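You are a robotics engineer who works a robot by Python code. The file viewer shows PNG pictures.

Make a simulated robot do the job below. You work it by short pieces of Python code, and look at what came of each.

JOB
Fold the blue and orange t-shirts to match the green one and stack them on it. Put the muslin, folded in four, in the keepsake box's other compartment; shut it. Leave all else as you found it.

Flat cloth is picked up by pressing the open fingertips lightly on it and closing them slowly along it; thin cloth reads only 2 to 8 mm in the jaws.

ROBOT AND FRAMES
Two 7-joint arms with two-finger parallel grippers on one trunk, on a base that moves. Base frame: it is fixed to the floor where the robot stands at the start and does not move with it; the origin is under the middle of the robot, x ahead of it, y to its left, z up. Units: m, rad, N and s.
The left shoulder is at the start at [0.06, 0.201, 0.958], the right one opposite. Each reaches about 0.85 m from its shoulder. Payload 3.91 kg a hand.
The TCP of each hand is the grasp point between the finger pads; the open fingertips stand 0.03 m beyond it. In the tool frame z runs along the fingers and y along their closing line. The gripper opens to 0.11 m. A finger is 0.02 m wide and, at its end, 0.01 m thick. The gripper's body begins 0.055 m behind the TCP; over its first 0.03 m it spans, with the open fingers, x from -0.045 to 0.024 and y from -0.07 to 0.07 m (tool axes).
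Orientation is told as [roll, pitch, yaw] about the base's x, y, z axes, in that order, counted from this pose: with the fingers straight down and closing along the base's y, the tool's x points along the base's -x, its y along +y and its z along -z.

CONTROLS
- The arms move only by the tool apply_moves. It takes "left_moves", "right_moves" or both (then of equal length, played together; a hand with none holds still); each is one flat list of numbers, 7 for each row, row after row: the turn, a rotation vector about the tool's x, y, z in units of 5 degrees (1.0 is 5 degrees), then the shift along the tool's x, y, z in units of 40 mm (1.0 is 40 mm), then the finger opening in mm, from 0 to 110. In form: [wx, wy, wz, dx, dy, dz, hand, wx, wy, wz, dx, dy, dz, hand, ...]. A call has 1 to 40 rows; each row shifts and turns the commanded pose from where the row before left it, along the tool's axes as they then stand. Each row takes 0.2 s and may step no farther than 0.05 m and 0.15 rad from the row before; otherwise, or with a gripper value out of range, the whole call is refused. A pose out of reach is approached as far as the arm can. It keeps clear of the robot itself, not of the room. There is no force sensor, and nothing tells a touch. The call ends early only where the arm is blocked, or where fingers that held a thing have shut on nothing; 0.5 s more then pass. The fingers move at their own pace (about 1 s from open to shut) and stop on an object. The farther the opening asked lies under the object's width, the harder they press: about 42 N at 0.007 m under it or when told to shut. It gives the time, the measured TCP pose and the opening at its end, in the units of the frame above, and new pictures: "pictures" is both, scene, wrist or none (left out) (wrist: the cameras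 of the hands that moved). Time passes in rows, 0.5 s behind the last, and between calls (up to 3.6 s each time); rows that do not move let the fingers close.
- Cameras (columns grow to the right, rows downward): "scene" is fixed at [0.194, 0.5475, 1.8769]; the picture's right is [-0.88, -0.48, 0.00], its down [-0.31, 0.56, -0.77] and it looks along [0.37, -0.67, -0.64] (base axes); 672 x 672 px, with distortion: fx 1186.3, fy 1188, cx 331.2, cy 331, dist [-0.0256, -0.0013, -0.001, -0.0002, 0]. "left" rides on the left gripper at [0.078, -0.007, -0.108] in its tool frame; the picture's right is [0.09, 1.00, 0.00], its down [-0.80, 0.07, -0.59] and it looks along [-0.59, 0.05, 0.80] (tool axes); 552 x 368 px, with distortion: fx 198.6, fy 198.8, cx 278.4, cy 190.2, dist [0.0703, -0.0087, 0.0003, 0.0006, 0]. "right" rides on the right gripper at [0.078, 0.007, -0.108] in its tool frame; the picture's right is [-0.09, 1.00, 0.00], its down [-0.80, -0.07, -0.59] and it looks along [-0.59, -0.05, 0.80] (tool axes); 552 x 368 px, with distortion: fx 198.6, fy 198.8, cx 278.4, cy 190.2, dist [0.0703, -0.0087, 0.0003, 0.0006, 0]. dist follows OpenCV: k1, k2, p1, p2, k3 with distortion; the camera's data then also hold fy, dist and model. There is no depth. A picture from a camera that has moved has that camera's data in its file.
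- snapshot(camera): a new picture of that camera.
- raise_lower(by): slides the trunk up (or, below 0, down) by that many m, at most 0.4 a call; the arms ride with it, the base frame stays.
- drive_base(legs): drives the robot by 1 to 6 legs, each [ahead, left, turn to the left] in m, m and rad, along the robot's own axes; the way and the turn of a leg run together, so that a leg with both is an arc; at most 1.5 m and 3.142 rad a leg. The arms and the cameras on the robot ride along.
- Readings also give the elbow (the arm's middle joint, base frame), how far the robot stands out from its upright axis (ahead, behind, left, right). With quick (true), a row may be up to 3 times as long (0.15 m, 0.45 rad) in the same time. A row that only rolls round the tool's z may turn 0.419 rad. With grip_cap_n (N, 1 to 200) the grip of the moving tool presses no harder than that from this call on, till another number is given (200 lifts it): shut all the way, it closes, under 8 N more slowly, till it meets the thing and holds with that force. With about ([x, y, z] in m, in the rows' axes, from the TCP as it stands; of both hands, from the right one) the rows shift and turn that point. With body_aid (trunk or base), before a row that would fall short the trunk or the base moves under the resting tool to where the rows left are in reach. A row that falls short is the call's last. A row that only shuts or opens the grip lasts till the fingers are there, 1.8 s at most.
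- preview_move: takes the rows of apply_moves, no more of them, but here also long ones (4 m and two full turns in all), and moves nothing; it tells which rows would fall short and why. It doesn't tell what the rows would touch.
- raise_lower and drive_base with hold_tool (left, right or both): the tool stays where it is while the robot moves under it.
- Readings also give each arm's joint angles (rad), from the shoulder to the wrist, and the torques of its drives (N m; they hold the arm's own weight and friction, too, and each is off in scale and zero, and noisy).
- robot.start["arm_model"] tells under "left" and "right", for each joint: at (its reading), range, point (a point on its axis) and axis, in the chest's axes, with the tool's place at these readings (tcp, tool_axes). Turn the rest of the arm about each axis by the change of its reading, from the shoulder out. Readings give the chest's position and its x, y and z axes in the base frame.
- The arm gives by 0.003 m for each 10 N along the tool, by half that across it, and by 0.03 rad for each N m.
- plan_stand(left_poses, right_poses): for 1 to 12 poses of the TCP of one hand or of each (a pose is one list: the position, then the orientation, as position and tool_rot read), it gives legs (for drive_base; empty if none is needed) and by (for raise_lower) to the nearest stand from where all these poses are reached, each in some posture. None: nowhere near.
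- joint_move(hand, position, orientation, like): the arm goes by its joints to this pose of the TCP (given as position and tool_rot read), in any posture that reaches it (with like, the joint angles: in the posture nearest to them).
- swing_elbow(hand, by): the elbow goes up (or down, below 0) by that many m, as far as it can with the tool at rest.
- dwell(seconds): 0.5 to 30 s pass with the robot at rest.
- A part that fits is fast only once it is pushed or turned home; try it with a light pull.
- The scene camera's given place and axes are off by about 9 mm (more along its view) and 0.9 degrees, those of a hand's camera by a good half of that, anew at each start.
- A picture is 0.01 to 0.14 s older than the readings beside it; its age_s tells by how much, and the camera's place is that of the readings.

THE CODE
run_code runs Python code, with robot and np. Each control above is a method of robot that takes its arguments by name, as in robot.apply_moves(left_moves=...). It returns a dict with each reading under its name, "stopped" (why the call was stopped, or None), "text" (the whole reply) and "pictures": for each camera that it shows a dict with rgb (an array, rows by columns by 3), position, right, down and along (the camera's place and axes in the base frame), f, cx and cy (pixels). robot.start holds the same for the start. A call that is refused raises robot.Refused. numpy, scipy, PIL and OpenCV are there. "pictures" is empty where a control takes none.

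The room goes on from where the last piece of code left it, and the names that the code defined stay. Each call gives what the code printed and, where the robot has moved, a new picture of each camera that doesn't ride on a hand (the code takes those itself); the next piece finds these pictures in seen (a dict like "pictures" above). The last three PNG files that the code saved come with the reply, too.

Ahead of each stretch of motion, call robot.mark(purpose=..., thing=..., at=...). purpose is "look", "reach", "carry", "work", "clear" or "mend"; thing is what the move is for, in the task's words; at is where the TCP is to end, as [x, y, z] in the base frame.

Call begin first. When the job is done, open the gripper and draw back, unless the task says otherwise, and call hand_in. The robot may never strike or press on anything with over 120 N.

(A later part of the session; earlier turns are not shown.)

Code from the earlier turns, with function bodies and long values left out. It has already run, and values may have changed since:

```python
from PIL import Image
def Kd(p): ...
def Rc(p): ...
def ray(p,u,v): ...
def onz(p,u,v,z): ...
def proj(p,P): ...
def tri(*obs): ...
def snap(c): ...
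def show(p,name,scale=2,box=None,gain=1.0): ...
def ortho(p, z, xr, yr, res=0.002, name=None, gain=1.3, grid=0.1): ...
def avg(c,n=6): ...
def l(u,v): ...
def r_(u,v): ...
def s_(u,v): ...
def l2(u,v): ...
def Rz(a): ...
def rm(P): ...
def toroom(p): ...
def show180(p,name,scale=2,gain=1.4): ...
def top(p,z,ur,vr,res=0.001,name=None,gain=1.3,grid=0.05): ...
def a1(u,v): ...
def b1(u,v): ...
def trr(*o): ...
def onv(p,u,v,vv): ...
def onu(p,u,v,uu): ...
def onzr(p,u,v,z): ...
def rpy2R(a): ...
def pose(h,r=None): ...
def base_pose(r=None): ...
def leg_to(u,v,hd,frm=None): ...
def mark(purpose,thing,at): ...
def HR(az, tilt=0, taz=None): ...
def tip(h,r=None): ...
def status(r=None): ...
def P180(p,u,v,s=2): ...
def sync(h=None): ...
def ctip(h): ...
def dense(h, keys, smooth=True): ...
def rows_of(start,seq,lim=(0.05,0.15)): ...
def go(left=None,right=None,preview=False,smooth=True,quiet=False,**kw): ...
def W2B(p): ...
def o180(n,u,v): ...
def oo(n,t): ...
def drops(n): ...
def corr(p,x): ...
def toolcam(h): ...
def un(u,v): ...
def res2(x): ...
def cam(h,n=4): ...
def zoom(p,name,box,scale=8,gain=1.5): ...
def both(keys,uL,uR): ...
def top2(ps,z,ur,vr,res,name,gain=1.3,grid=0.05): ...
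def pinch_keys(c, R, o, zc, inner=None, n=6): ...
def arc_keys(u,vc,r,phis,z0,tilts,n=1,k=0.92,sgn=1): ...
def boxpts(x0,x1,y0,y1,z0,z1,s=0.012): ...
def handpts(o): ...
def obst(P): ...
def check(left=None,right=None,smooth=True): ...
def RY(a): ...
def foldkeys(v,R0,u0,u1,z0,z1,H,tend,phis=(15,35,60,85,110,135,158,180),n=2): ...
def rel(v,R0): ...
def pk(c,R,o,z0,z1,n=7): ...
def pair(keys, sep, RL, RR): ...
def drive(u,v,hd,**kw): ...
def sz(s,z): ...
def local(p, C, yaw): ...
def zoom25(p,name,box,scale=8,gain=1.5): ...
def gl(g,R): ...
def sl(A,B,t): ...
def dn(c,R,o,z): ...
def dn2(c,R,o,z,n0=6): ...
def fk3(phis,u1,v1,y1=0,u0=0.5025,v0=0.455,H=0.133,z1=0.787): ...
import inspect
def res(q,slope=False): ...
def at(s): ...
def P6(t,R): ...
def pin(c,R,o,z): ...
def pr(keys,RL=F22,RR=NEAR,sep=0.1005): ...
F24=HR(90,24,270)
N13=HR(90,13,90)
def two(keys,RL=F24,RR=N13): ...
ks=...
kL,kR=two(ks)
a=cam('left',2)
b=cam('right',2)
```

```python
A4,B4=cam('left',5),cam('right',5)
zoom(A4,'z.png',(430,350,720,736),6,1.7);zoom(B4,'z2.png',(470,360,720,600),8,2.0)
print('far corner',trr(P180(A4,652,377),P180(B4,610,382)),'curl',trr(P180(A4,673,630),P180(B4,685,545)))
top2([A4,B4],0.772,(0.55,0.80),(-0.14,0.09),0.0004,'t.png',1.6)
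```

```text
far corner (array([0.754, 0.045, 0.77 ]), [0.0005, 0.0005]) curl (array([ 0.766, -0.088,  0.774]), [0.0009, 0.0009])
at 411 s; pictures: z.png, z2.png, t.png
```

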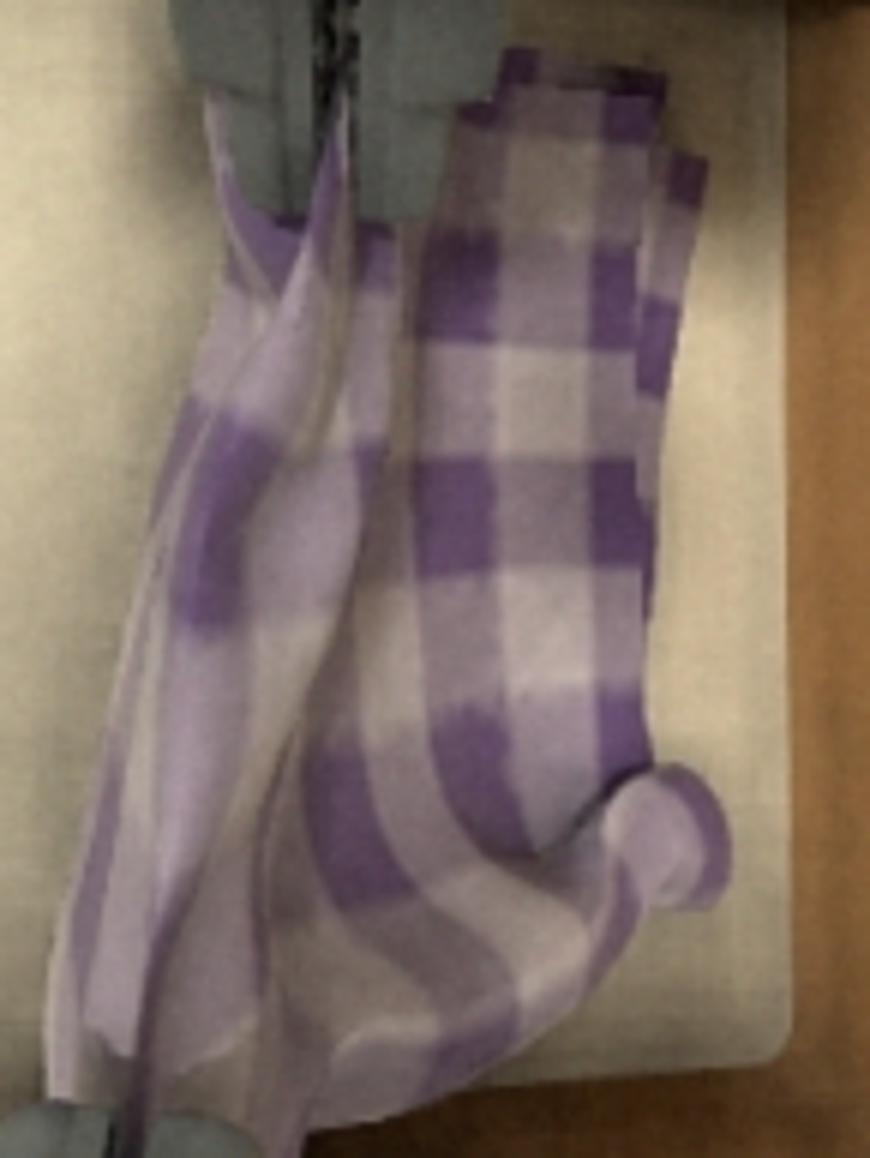

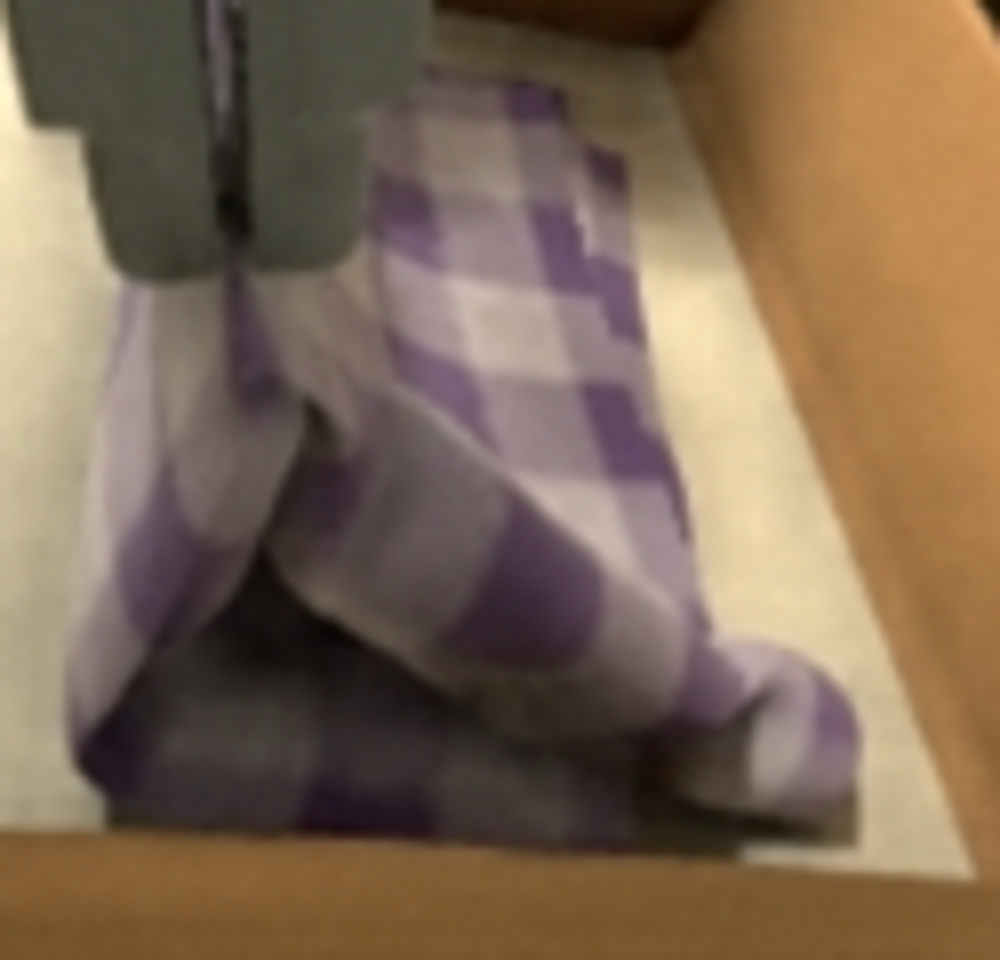

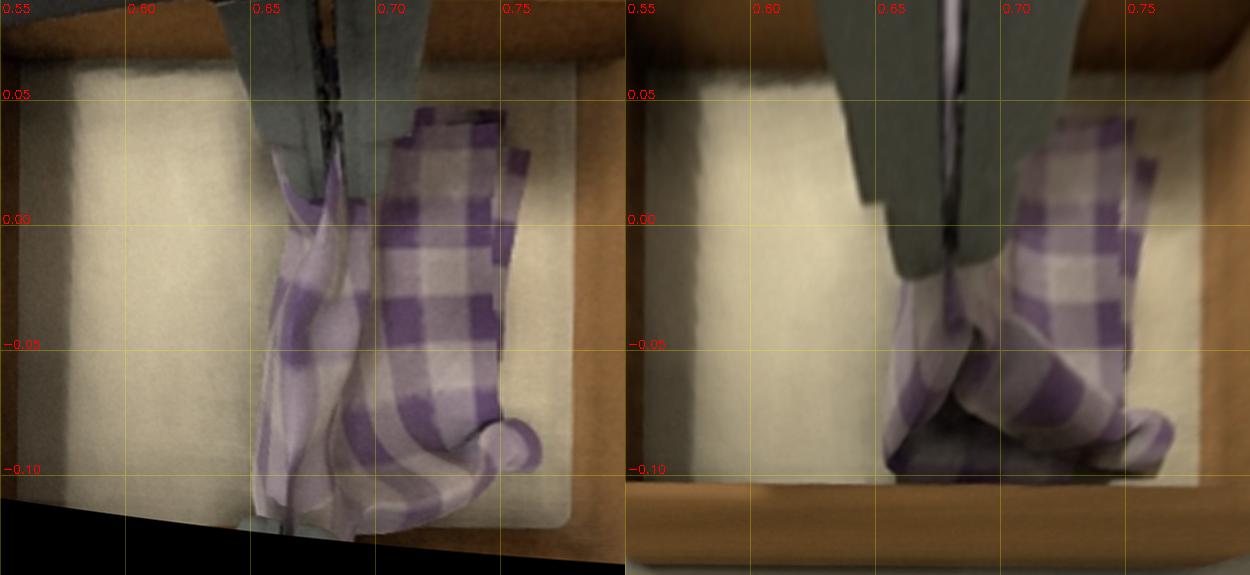

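```python
F20=HR(90,21,270);N12=HR(90,12,90)
ks=[(2,(0.645,0.016,0.812),(0.62,-0.080,0.828),12,0),(2,(0.631,0.015,0.795),(0.602,-0.080,0.803),6,0),(2,(0.625,0.015,0.785),(0.595,-0.080,0.789),3,0)]
kL,kR=two(ks,F20,N12)
check(kL,kR)
ks3=ks+[(3,(0.625,0.015,0.785),(0.595,-0.080,0.789),3,16),(2,(0.612,0.015,0.805),(0.591,-0.080,0.805),1,16),(2,(0.605,0.018,0.85),(0.593,-0.080,0.85),0,18)]
check(*two(ks3,F20,N12))
r=go(*two(ks3,F20,N12),preview=True)
```

```text
hands (0.023, 1) {('left', 'div'): (0.025, 5), ('right', 'boxR'): (0.021, 5), ('left', 'boxF'): (0.018, 5), ('right', 'boxF'): (0.02, 5)}
hands (0.023, 1) {('left', 'div'): (0.025, 8), ('right', 'boxR'): (0.021, 5), ('left', 'boxF'): (0.018, 8), ('right', 'boxF'): (0.01, 10)}
every row is in reach
at 411 s; pictures: scene
```

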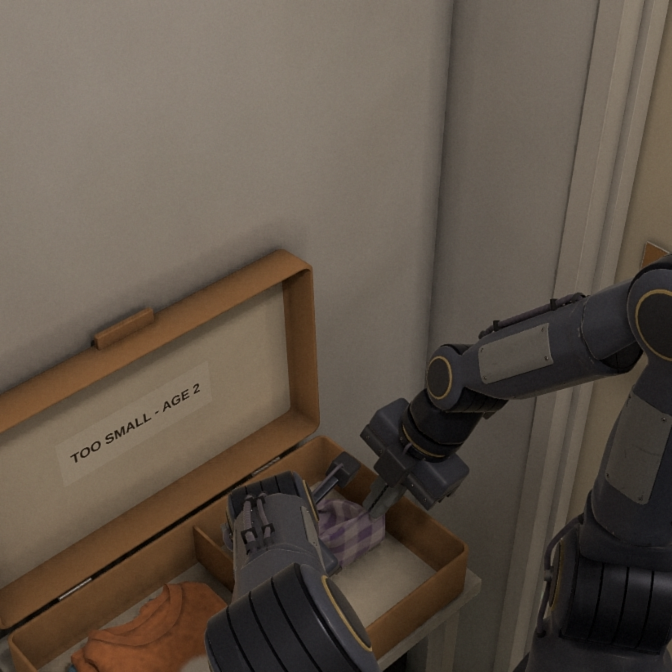

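```python
mark('carry','muslin',[0.595,-0.08,0.789])
go(kL,kR)
a=cam('left',3);b=cam('right',3)
show180(a,'l.png');show180(b,'r.png')
top2([a,b],0.772,(0.55,0.80),(-0.14,0.09),0.0004,'t.png',1.6)
```

```text
left err mm [ 0.3 -2.  -0.5] deg [ 0.2  0.1 -0.1]
right err mm [ 1.  -1.1 -2.1] deg [ 0.2 -0.1  0.1]
t 413.2 stopped None base [0.205 0.028] 30.2 chest z 0.9575 out [0.45, 0.29, 0.3, 0.4]
left tip [0.6252 0.0131 0.7845] z [ 0.05 -0.36 -0.93] -x [ 0.02  0.93 -0.36] open 0.003 elbow [0.411 0.262 1.177]
    q [-0.625, 1.04, 0.274, 1.487, -0.215, 0.747, 2.005] tq [-4.73, -18.0, 3.05, -4.0, 0.29, -0.07, 0.05]
right tip [ 0.5961 -0.081   0.7869] z [ 0.05  0.21 -0.98] -x [-0.01  0.98  0.21] open 0.0017 elbow [ 0.426 -0.174  1.284]
    q [-0.815, 0.136, -1.353, 2.412, 0.099, 0.473, -1.684] tq [-2.58, 0.07, 0.93, -2.75, 0.0, 0.08, -0.04]
at 413 s; pictures: scene, l.png, r.png, t.png
```

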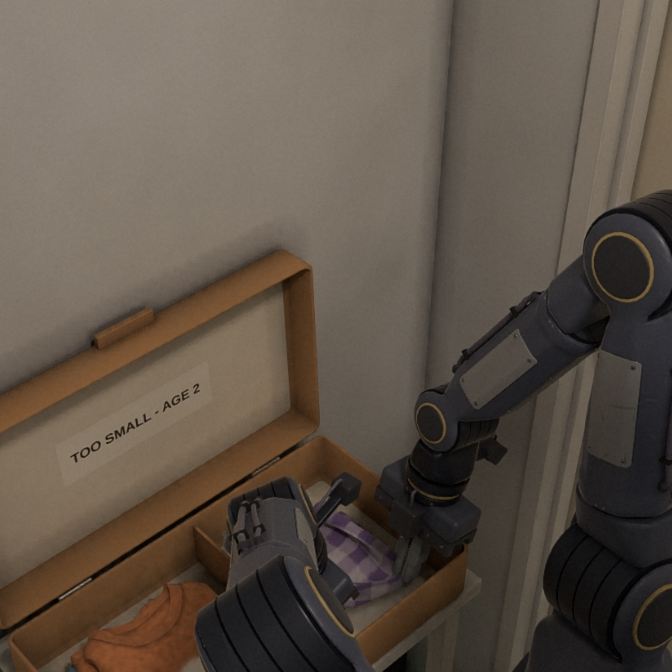

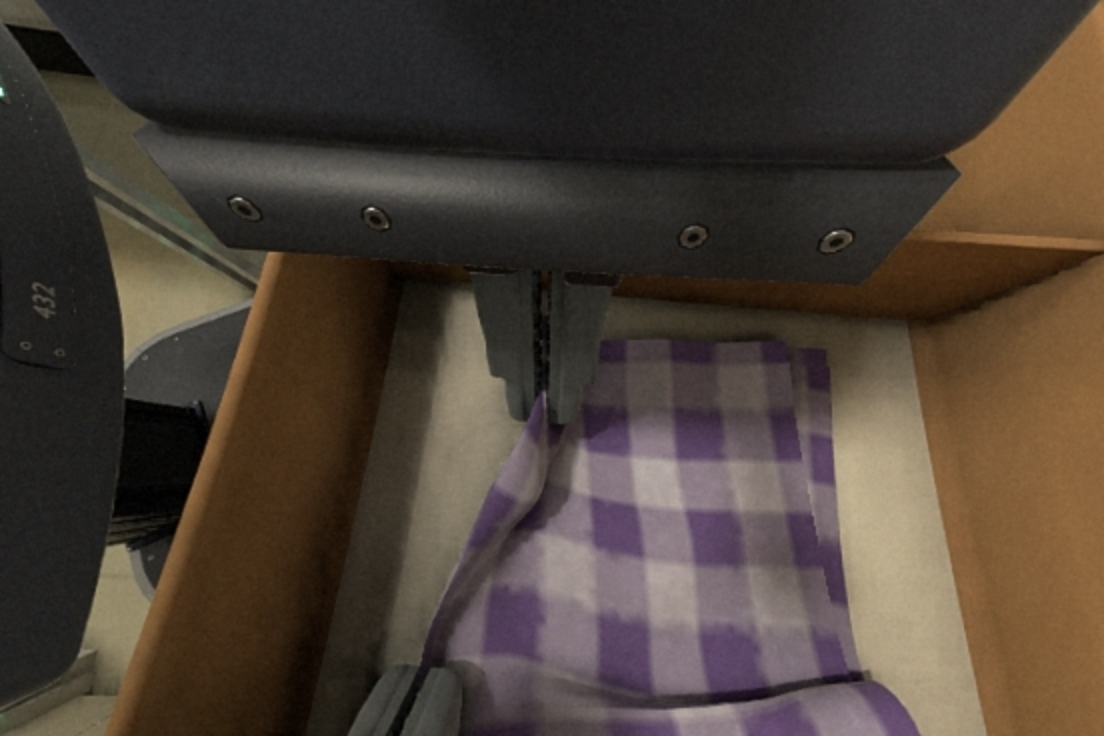

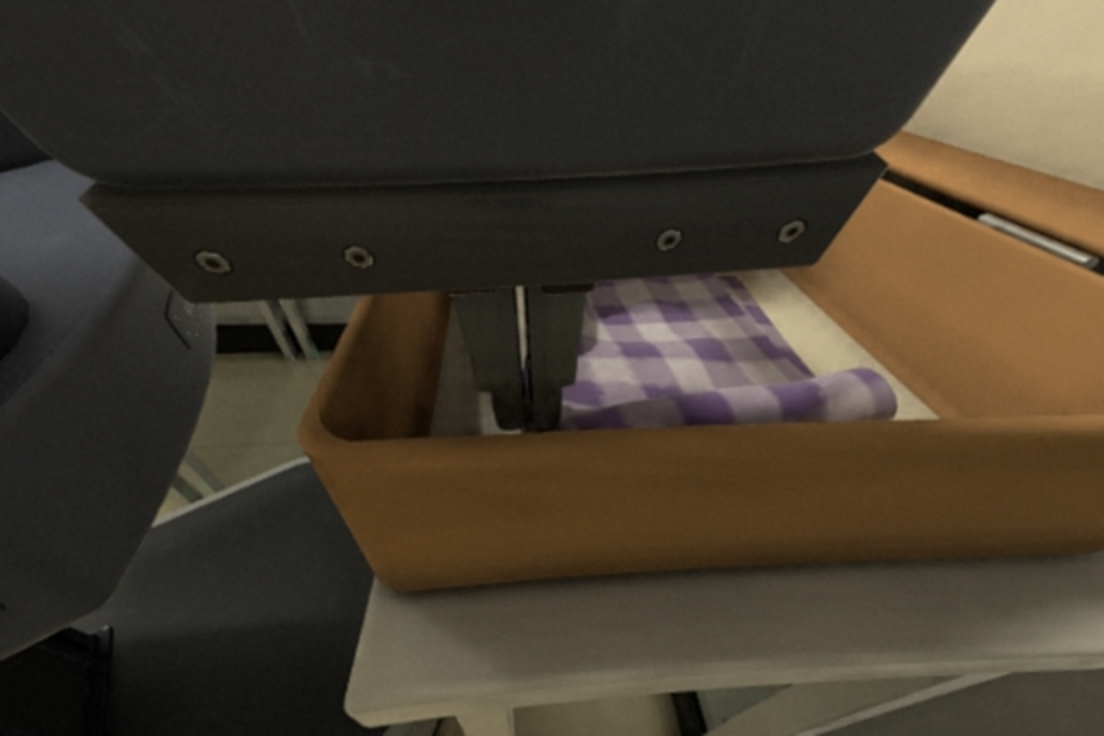

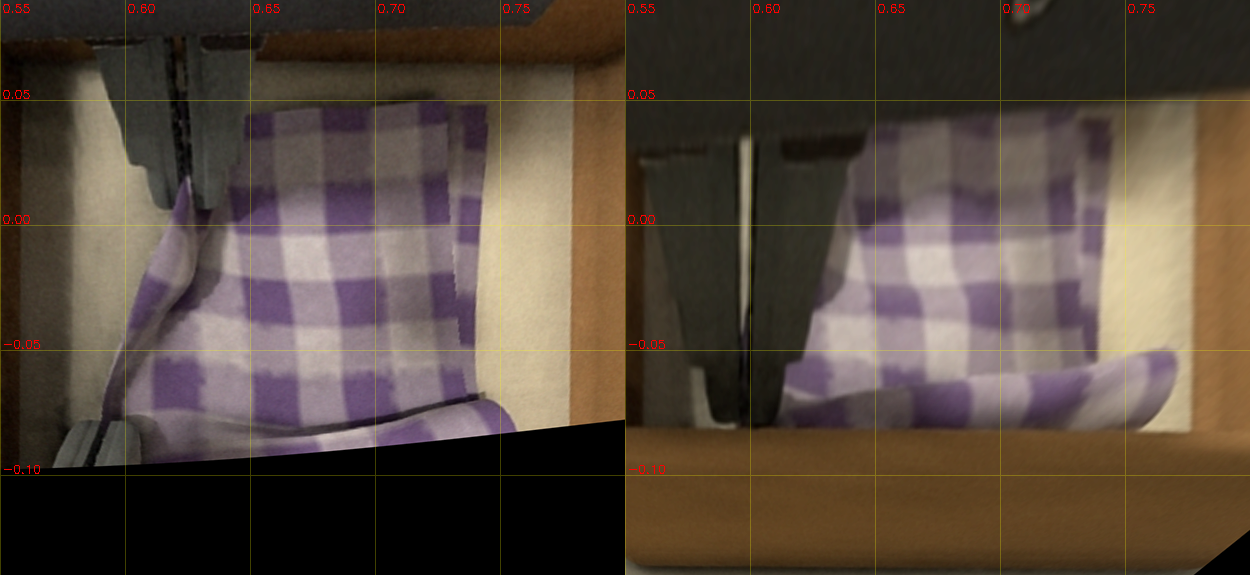

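```python
ks4=[(3,(0.625,0.015,0.785),(0.595,-0.080,0.789),3,16),(2,(0.611,0.015,0.803),(0.592,-0.080,0.803),1,16),(2,(0.603,0.018,0.835),(0.593,-0.080,0.84),0,18),(4,(0.63,0.045,0.94),(0.625,-0.075,0.94),6,24)]
kL,kR=two(ks4,F20,N12)
check(kL,kR)
mark('clear','muslin',[0.625,-0.075,0.94])
go(kL,kR)
a=cam('left',3);b=cam('right',3)
show180(a,'l.png');show180(b,'r.png')
top2([a,b],0.774,(0.55,0.80),(-0.14,0.09),0.0004,'t.png',1.6)
```

```text
hands (0.025, 0) {('left', 'boxF'): (0.018, 2), ('left', 'div'): (0.025, 2), ('right', 'boxF'): (0.011, 4), ('right', 'boxR'): (0.021, 0)}
left err mm [ 0.2 -1.8 -0.2] deg [-0.   0.4 -0. ]
right err mm [ 1.2 -1.2 -2. ] deg [ 0.3  0.3 -0. ]
t 421.3 stopped None base [0.205 0.028] 30.2 chest z 0.957 out [0.46, 0.29, 0.3, 0.41]
left tip [0.63   0.0432 0.9398] z [ 0.09 -0.36 -0.93] -x [ 0.04  0.93 -0.36] open 0.023 elbow [0.348 0.287 1.23 ]
    q [-0.621, 0.785, 0.335, 1.361, -0.168, 1.082, 1.998] tq [-5.05, -16.24, 2.9, -5.37, 0.34, -0.36, 0.08]
right tip [ 0.626  -0.0761  0.938 ] z [ 0.1   0.21 -0.97] -x [-0.02  0.98  0.21] open 0.0243 elbow [ 0.318 -0.085  1.291]
    q [-1.684, 0.492, -2.299, 2.107, 0.342, 1.105, -1.829] tq [-1.75, 0.46, 0.26, -5.43, 0.13, -0.19, -0.06]
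at 421 s; pictures: scene, l.png, r.png, t.png
```

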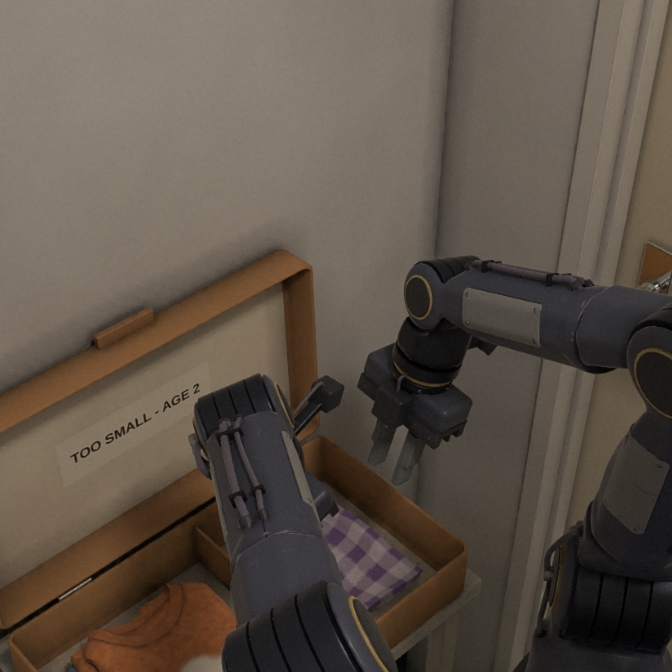

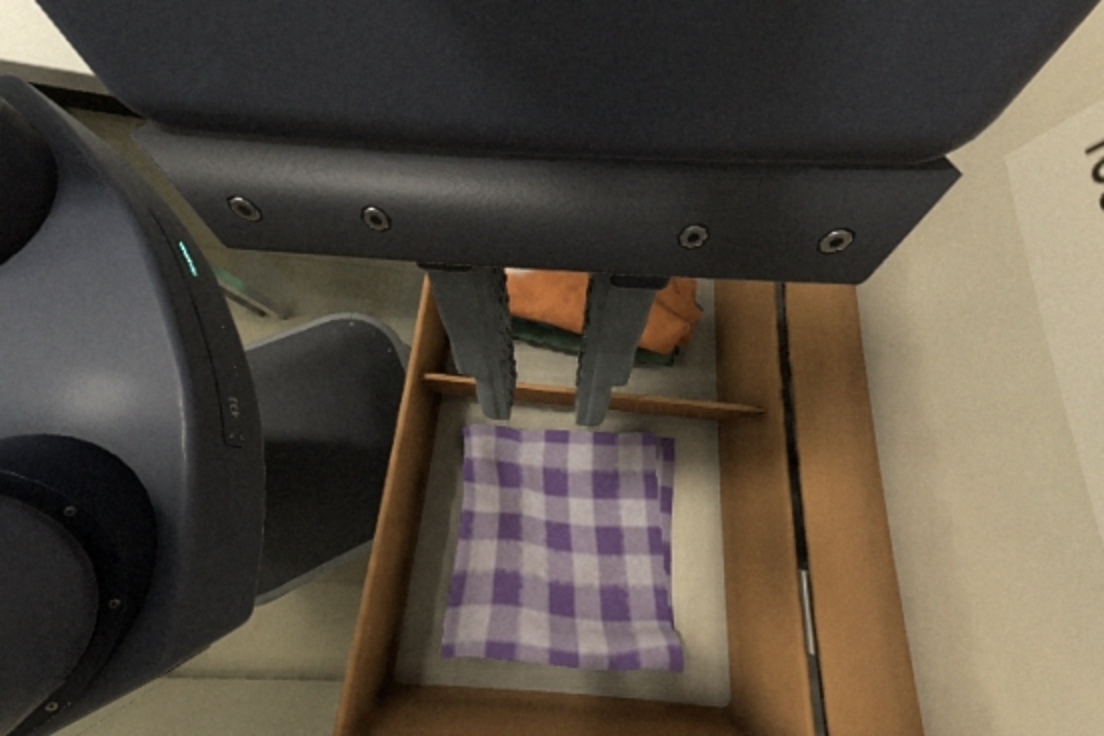

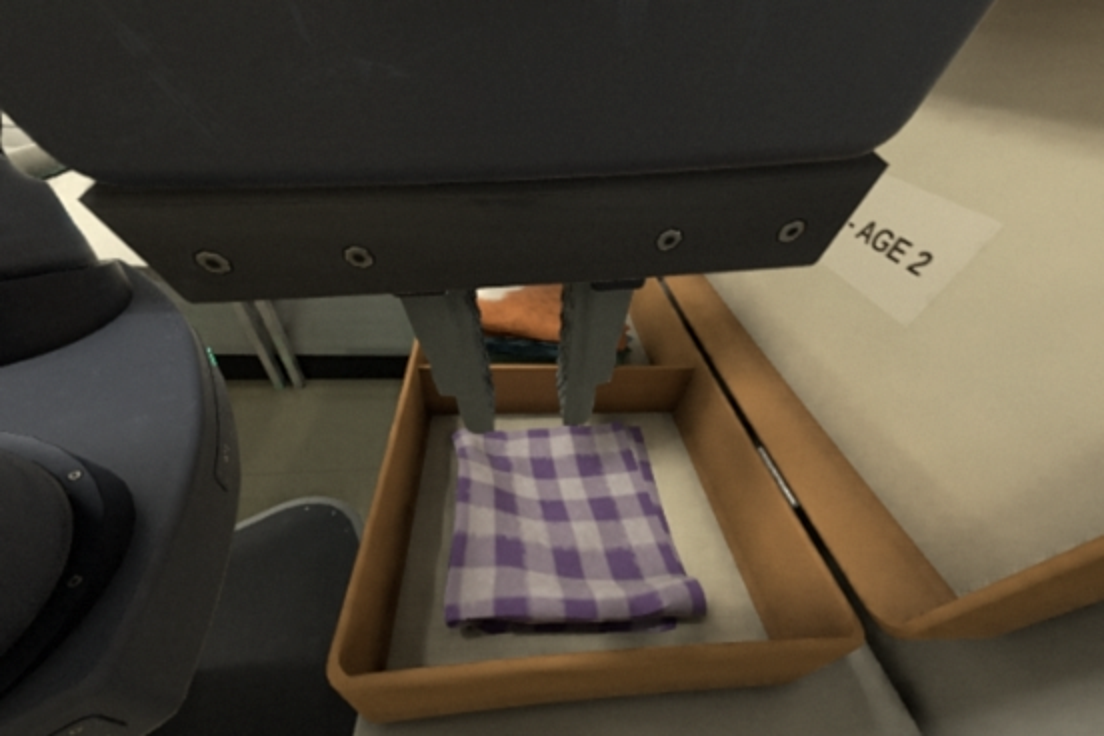

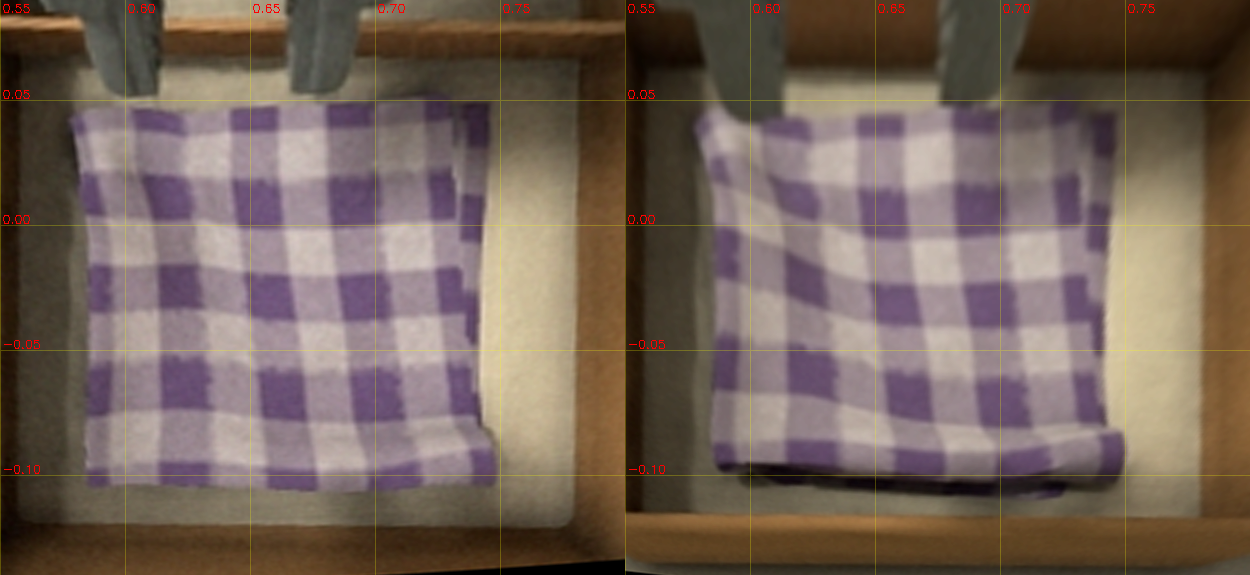

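```python
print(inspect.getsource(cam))
S=cam('scene',4)
Image.fromarray(np.clip(S['rgb'][285:385,70:185]*1.7,0,255).astype(np.uint8)).resize((1150,1000),Image.BICUBIC).save('s.png')
zoom(b,'z.png',(420,540,730,660),7,2.2)
```

```text
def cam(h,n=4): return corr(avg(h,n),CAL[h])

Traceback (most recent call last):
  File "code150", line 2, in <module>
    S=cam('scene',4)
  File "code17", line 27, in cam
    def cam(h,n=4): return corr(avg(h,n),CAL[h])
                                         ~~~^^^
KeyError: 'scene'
at 421 s; pictures: none, as the robot has not moved
```

```python
S=avg('scene',4)
Image.fromarray(np.clip(S['rgb'][285:385,70:185]*1.7,0,255).astype(np.uint8)).resize((1150,1000),Image.BICUBIC).save('s.png')
zoom(b,'z.png',(420,540,730,660),7,2.2)
Image.fromarray(np.clip(S['rgb'][230:672,0:500]*1.6,0,255).astype(np.uint8)).resize((1250,1105),Image.BICUBIC).save('s2.png')
```

```text
at 421 s; pictures: s.png, z.png, s2.png
```

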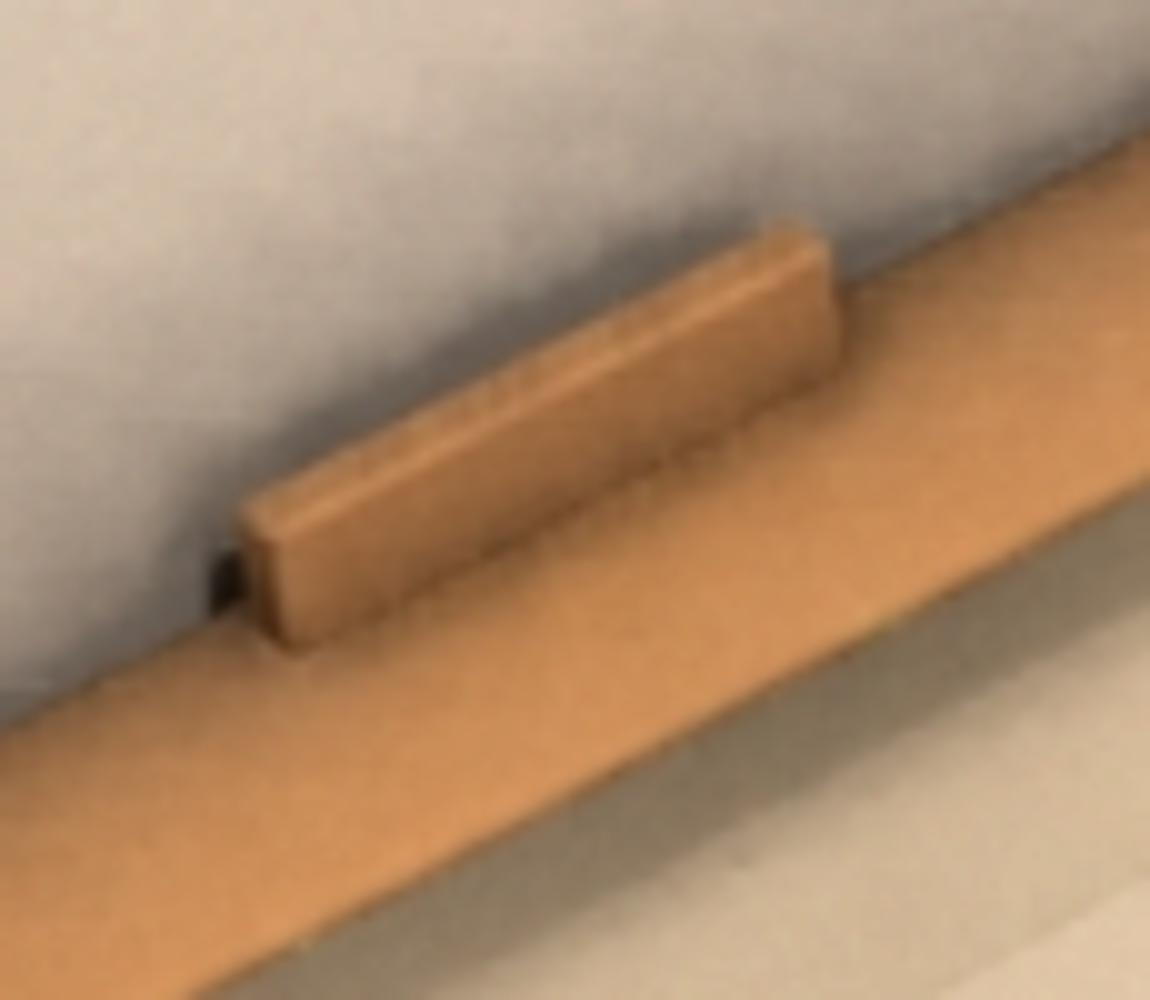

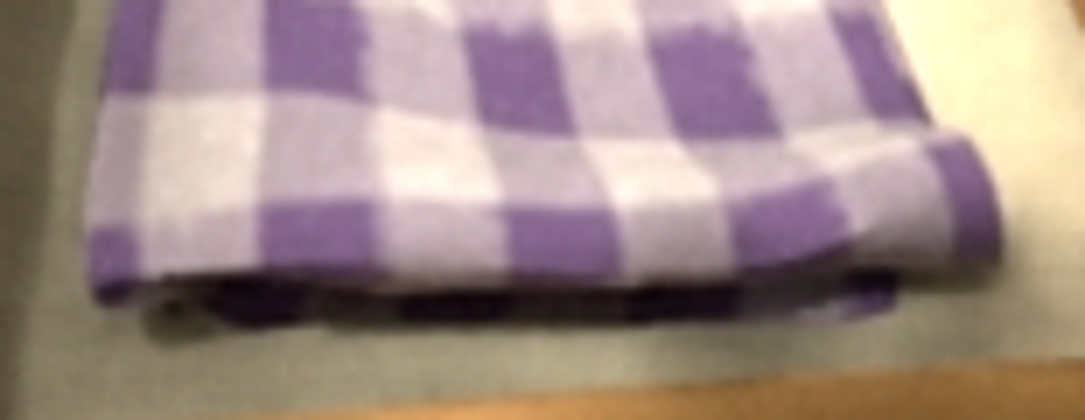

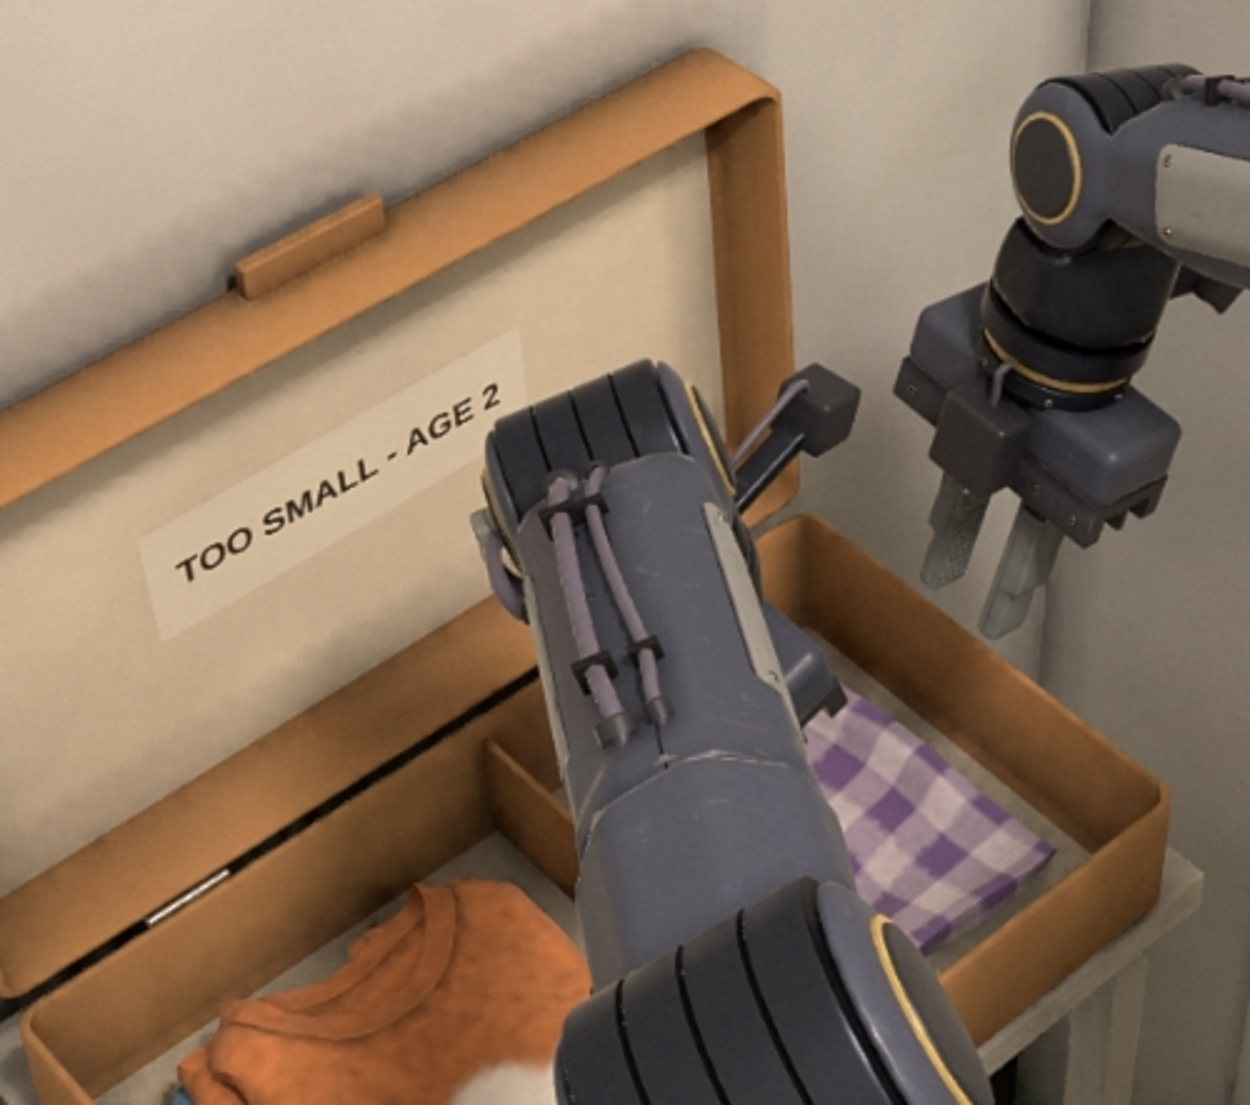

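```python
H0=HR(90,0,90)
def RL(a): return RY(a)@H0
kL=[(11,[0.42,0.44,1.02],HR(100,8,270),40)]
kR=[(4,[0.645,-0.055,1.02],RY(16)@HR(90,8,90),28),(7,[0.745,0.075,1.15],RL(45),32)]
check(kL,kR)
r=go(kL,kR,preview=True)
Hh=np.array([0.797,0.838])
def lidpt(th,a,b,H=None):
    H=Hh if H is None else H;t=np.radians(th)
    return H+a*np.array([-np.cos(t),np.sin(t)])+b*np.array([np.sin(t),np.cos(t)])
arc=[(4,[0.84,0.095,1.105],RL(45),30)]+[(2,[lidpt(t,0.26,0.04)[0],0.095,lidpt(t,0.26,0.04)[1]],RL(45),30) for t in range(80,-1,-10)]
r2=go(kL,kR+arc,preview=True,smooth=False)
```

```text
hands (0.076, 0) {}
every row is in reach
every row is in reach
at 421 s; pictures: scene
```

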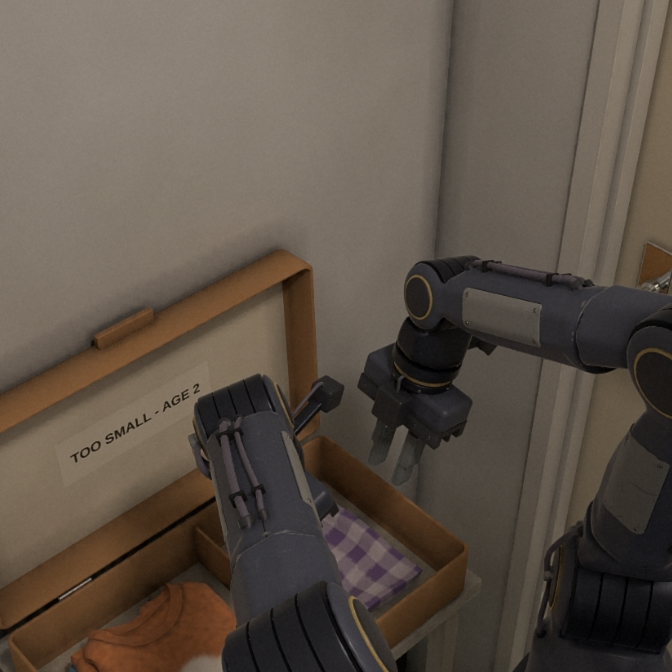

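```python
mark('reach','keepsake box lid',[0.745,0.075,1.15])
go(kL,kR)
A5,B5=cam('left',3),cam('right',4)
show180(B5,'r.png')
S=avg('scene',3)
Image.fromarray(np.clip(S['rgb'][230:672,0:500]*1.6,0,255).astype(np.uint8)).resize((1250,1105),Image.BICUBIC).save('s2.png')
```

```text
left err mm [-0.8 -0.7 -0.7] deg [-0.  -0.1  0. ]
right err mm [ 1.5 -1.7 -1.7] deg [ 0.2  0.1 -0.2]
t 424.9 stopped None base [0.205 0.028] 30.2 chest z 0.9569 out [0.51, 0.29, 0.38, 0.29]
left tip [0.4193 0.4393 1.0193] z [ 0.   -0.14 -0.99] -x [-0.17  0.98 -0.14] open 0.04 elbow [0.131 0.35  1.273]
    q [-0.038, 0.112, 0.054, 1.564, -0.227, 1.559, 1.34] tq [-3.2, -8.48, 2.23, -6.06, 0.25, 0.04, 0.05]
right tip [0.7465 0.0733 1.1483] z [ 0.71  0.   -0.71] -x [0. 1. 0.] open 0.0313 elbow [ 0.281 -0.003  1.266]
    q [-1.609, 0.766, -1.915, 1.562, 0.183, 0.969, -1.271] tq [-2.36, -4.94, -2.09, -6.57, -0.38, -0.81, -0.1]
at 425 s; pictures: scene, r.png, s2.png
```

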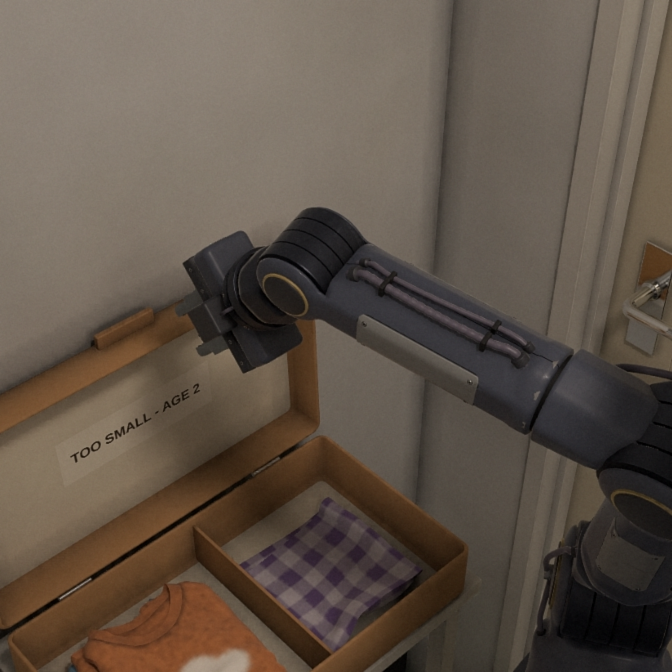

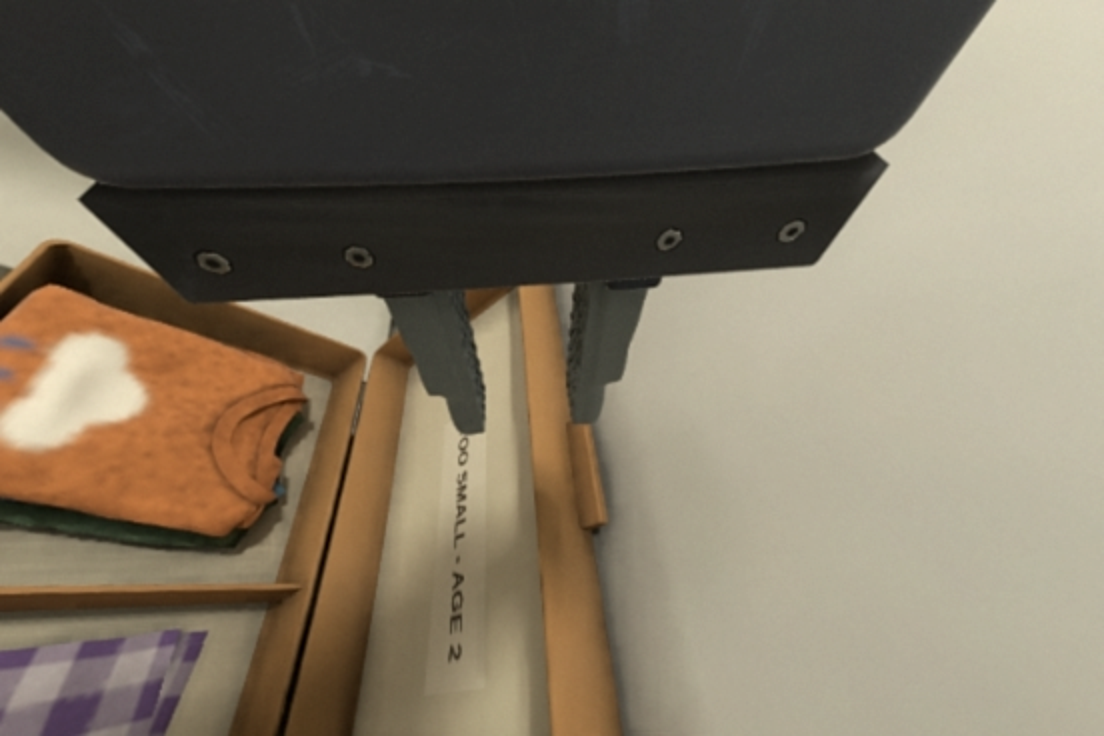

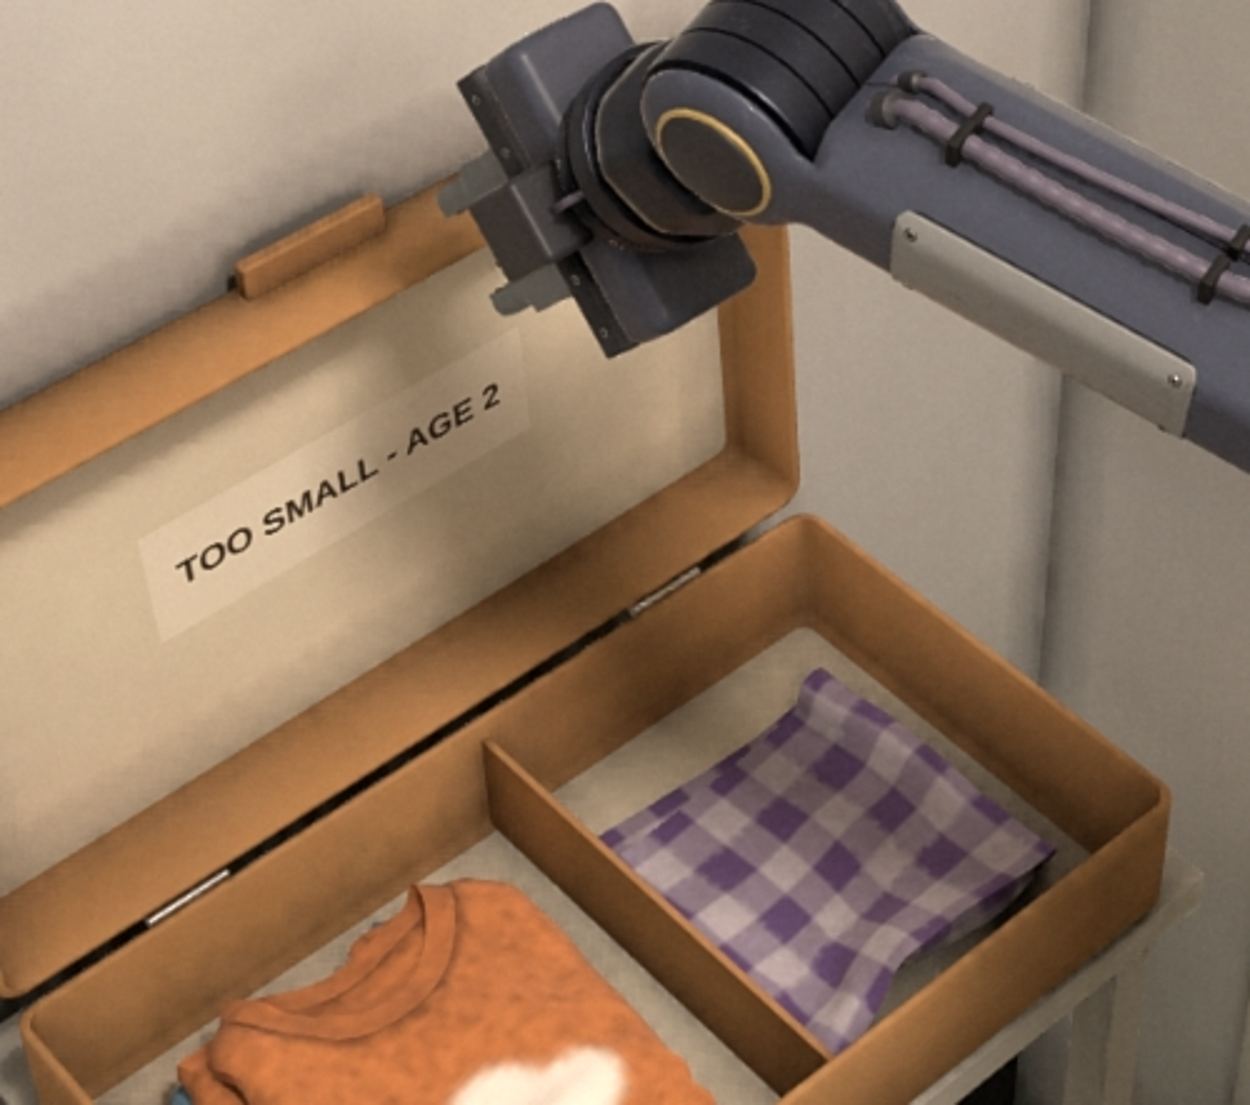

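```python
for nm,pa,pb in [('far front corner',(463,428),(453,433)),('near front corner',(443,652),(446,622)),('near back roll',(683,655),(704,598)),('mid front',(458,540),(452,535)),('centre',(557,538),(552,531))]:
    print(nm,trr(P180(a,*pa),P180(b,*pb)))
zoom(a,'z.png',(420,400,710,690),7,1.5);zoom(b,'z2.png',(420,400,730,660),7,1.7)
zoom(B5,'z3.png',(500,400,660,560),12,1.4)
```

```text
far front corner (array([0.578, 0.043, 0.773]), [0.0002, 0.0002])
near front corner (array([ 0.587, -0.099,  0.783]), [0.0001, 0.0001])
near back roll (array([ 0.748, -0.094,  0.776]), [0.0002, 0.0002])
mid front (array([ 0.584, -0.038,  0.759]), [0.0002, 0.0002])
centre (array([ 0.66 , -0.034,  0.747]), [0.0005, 0.0005])
at 425 s; pictures: z.png, z2.png, z3.png
```

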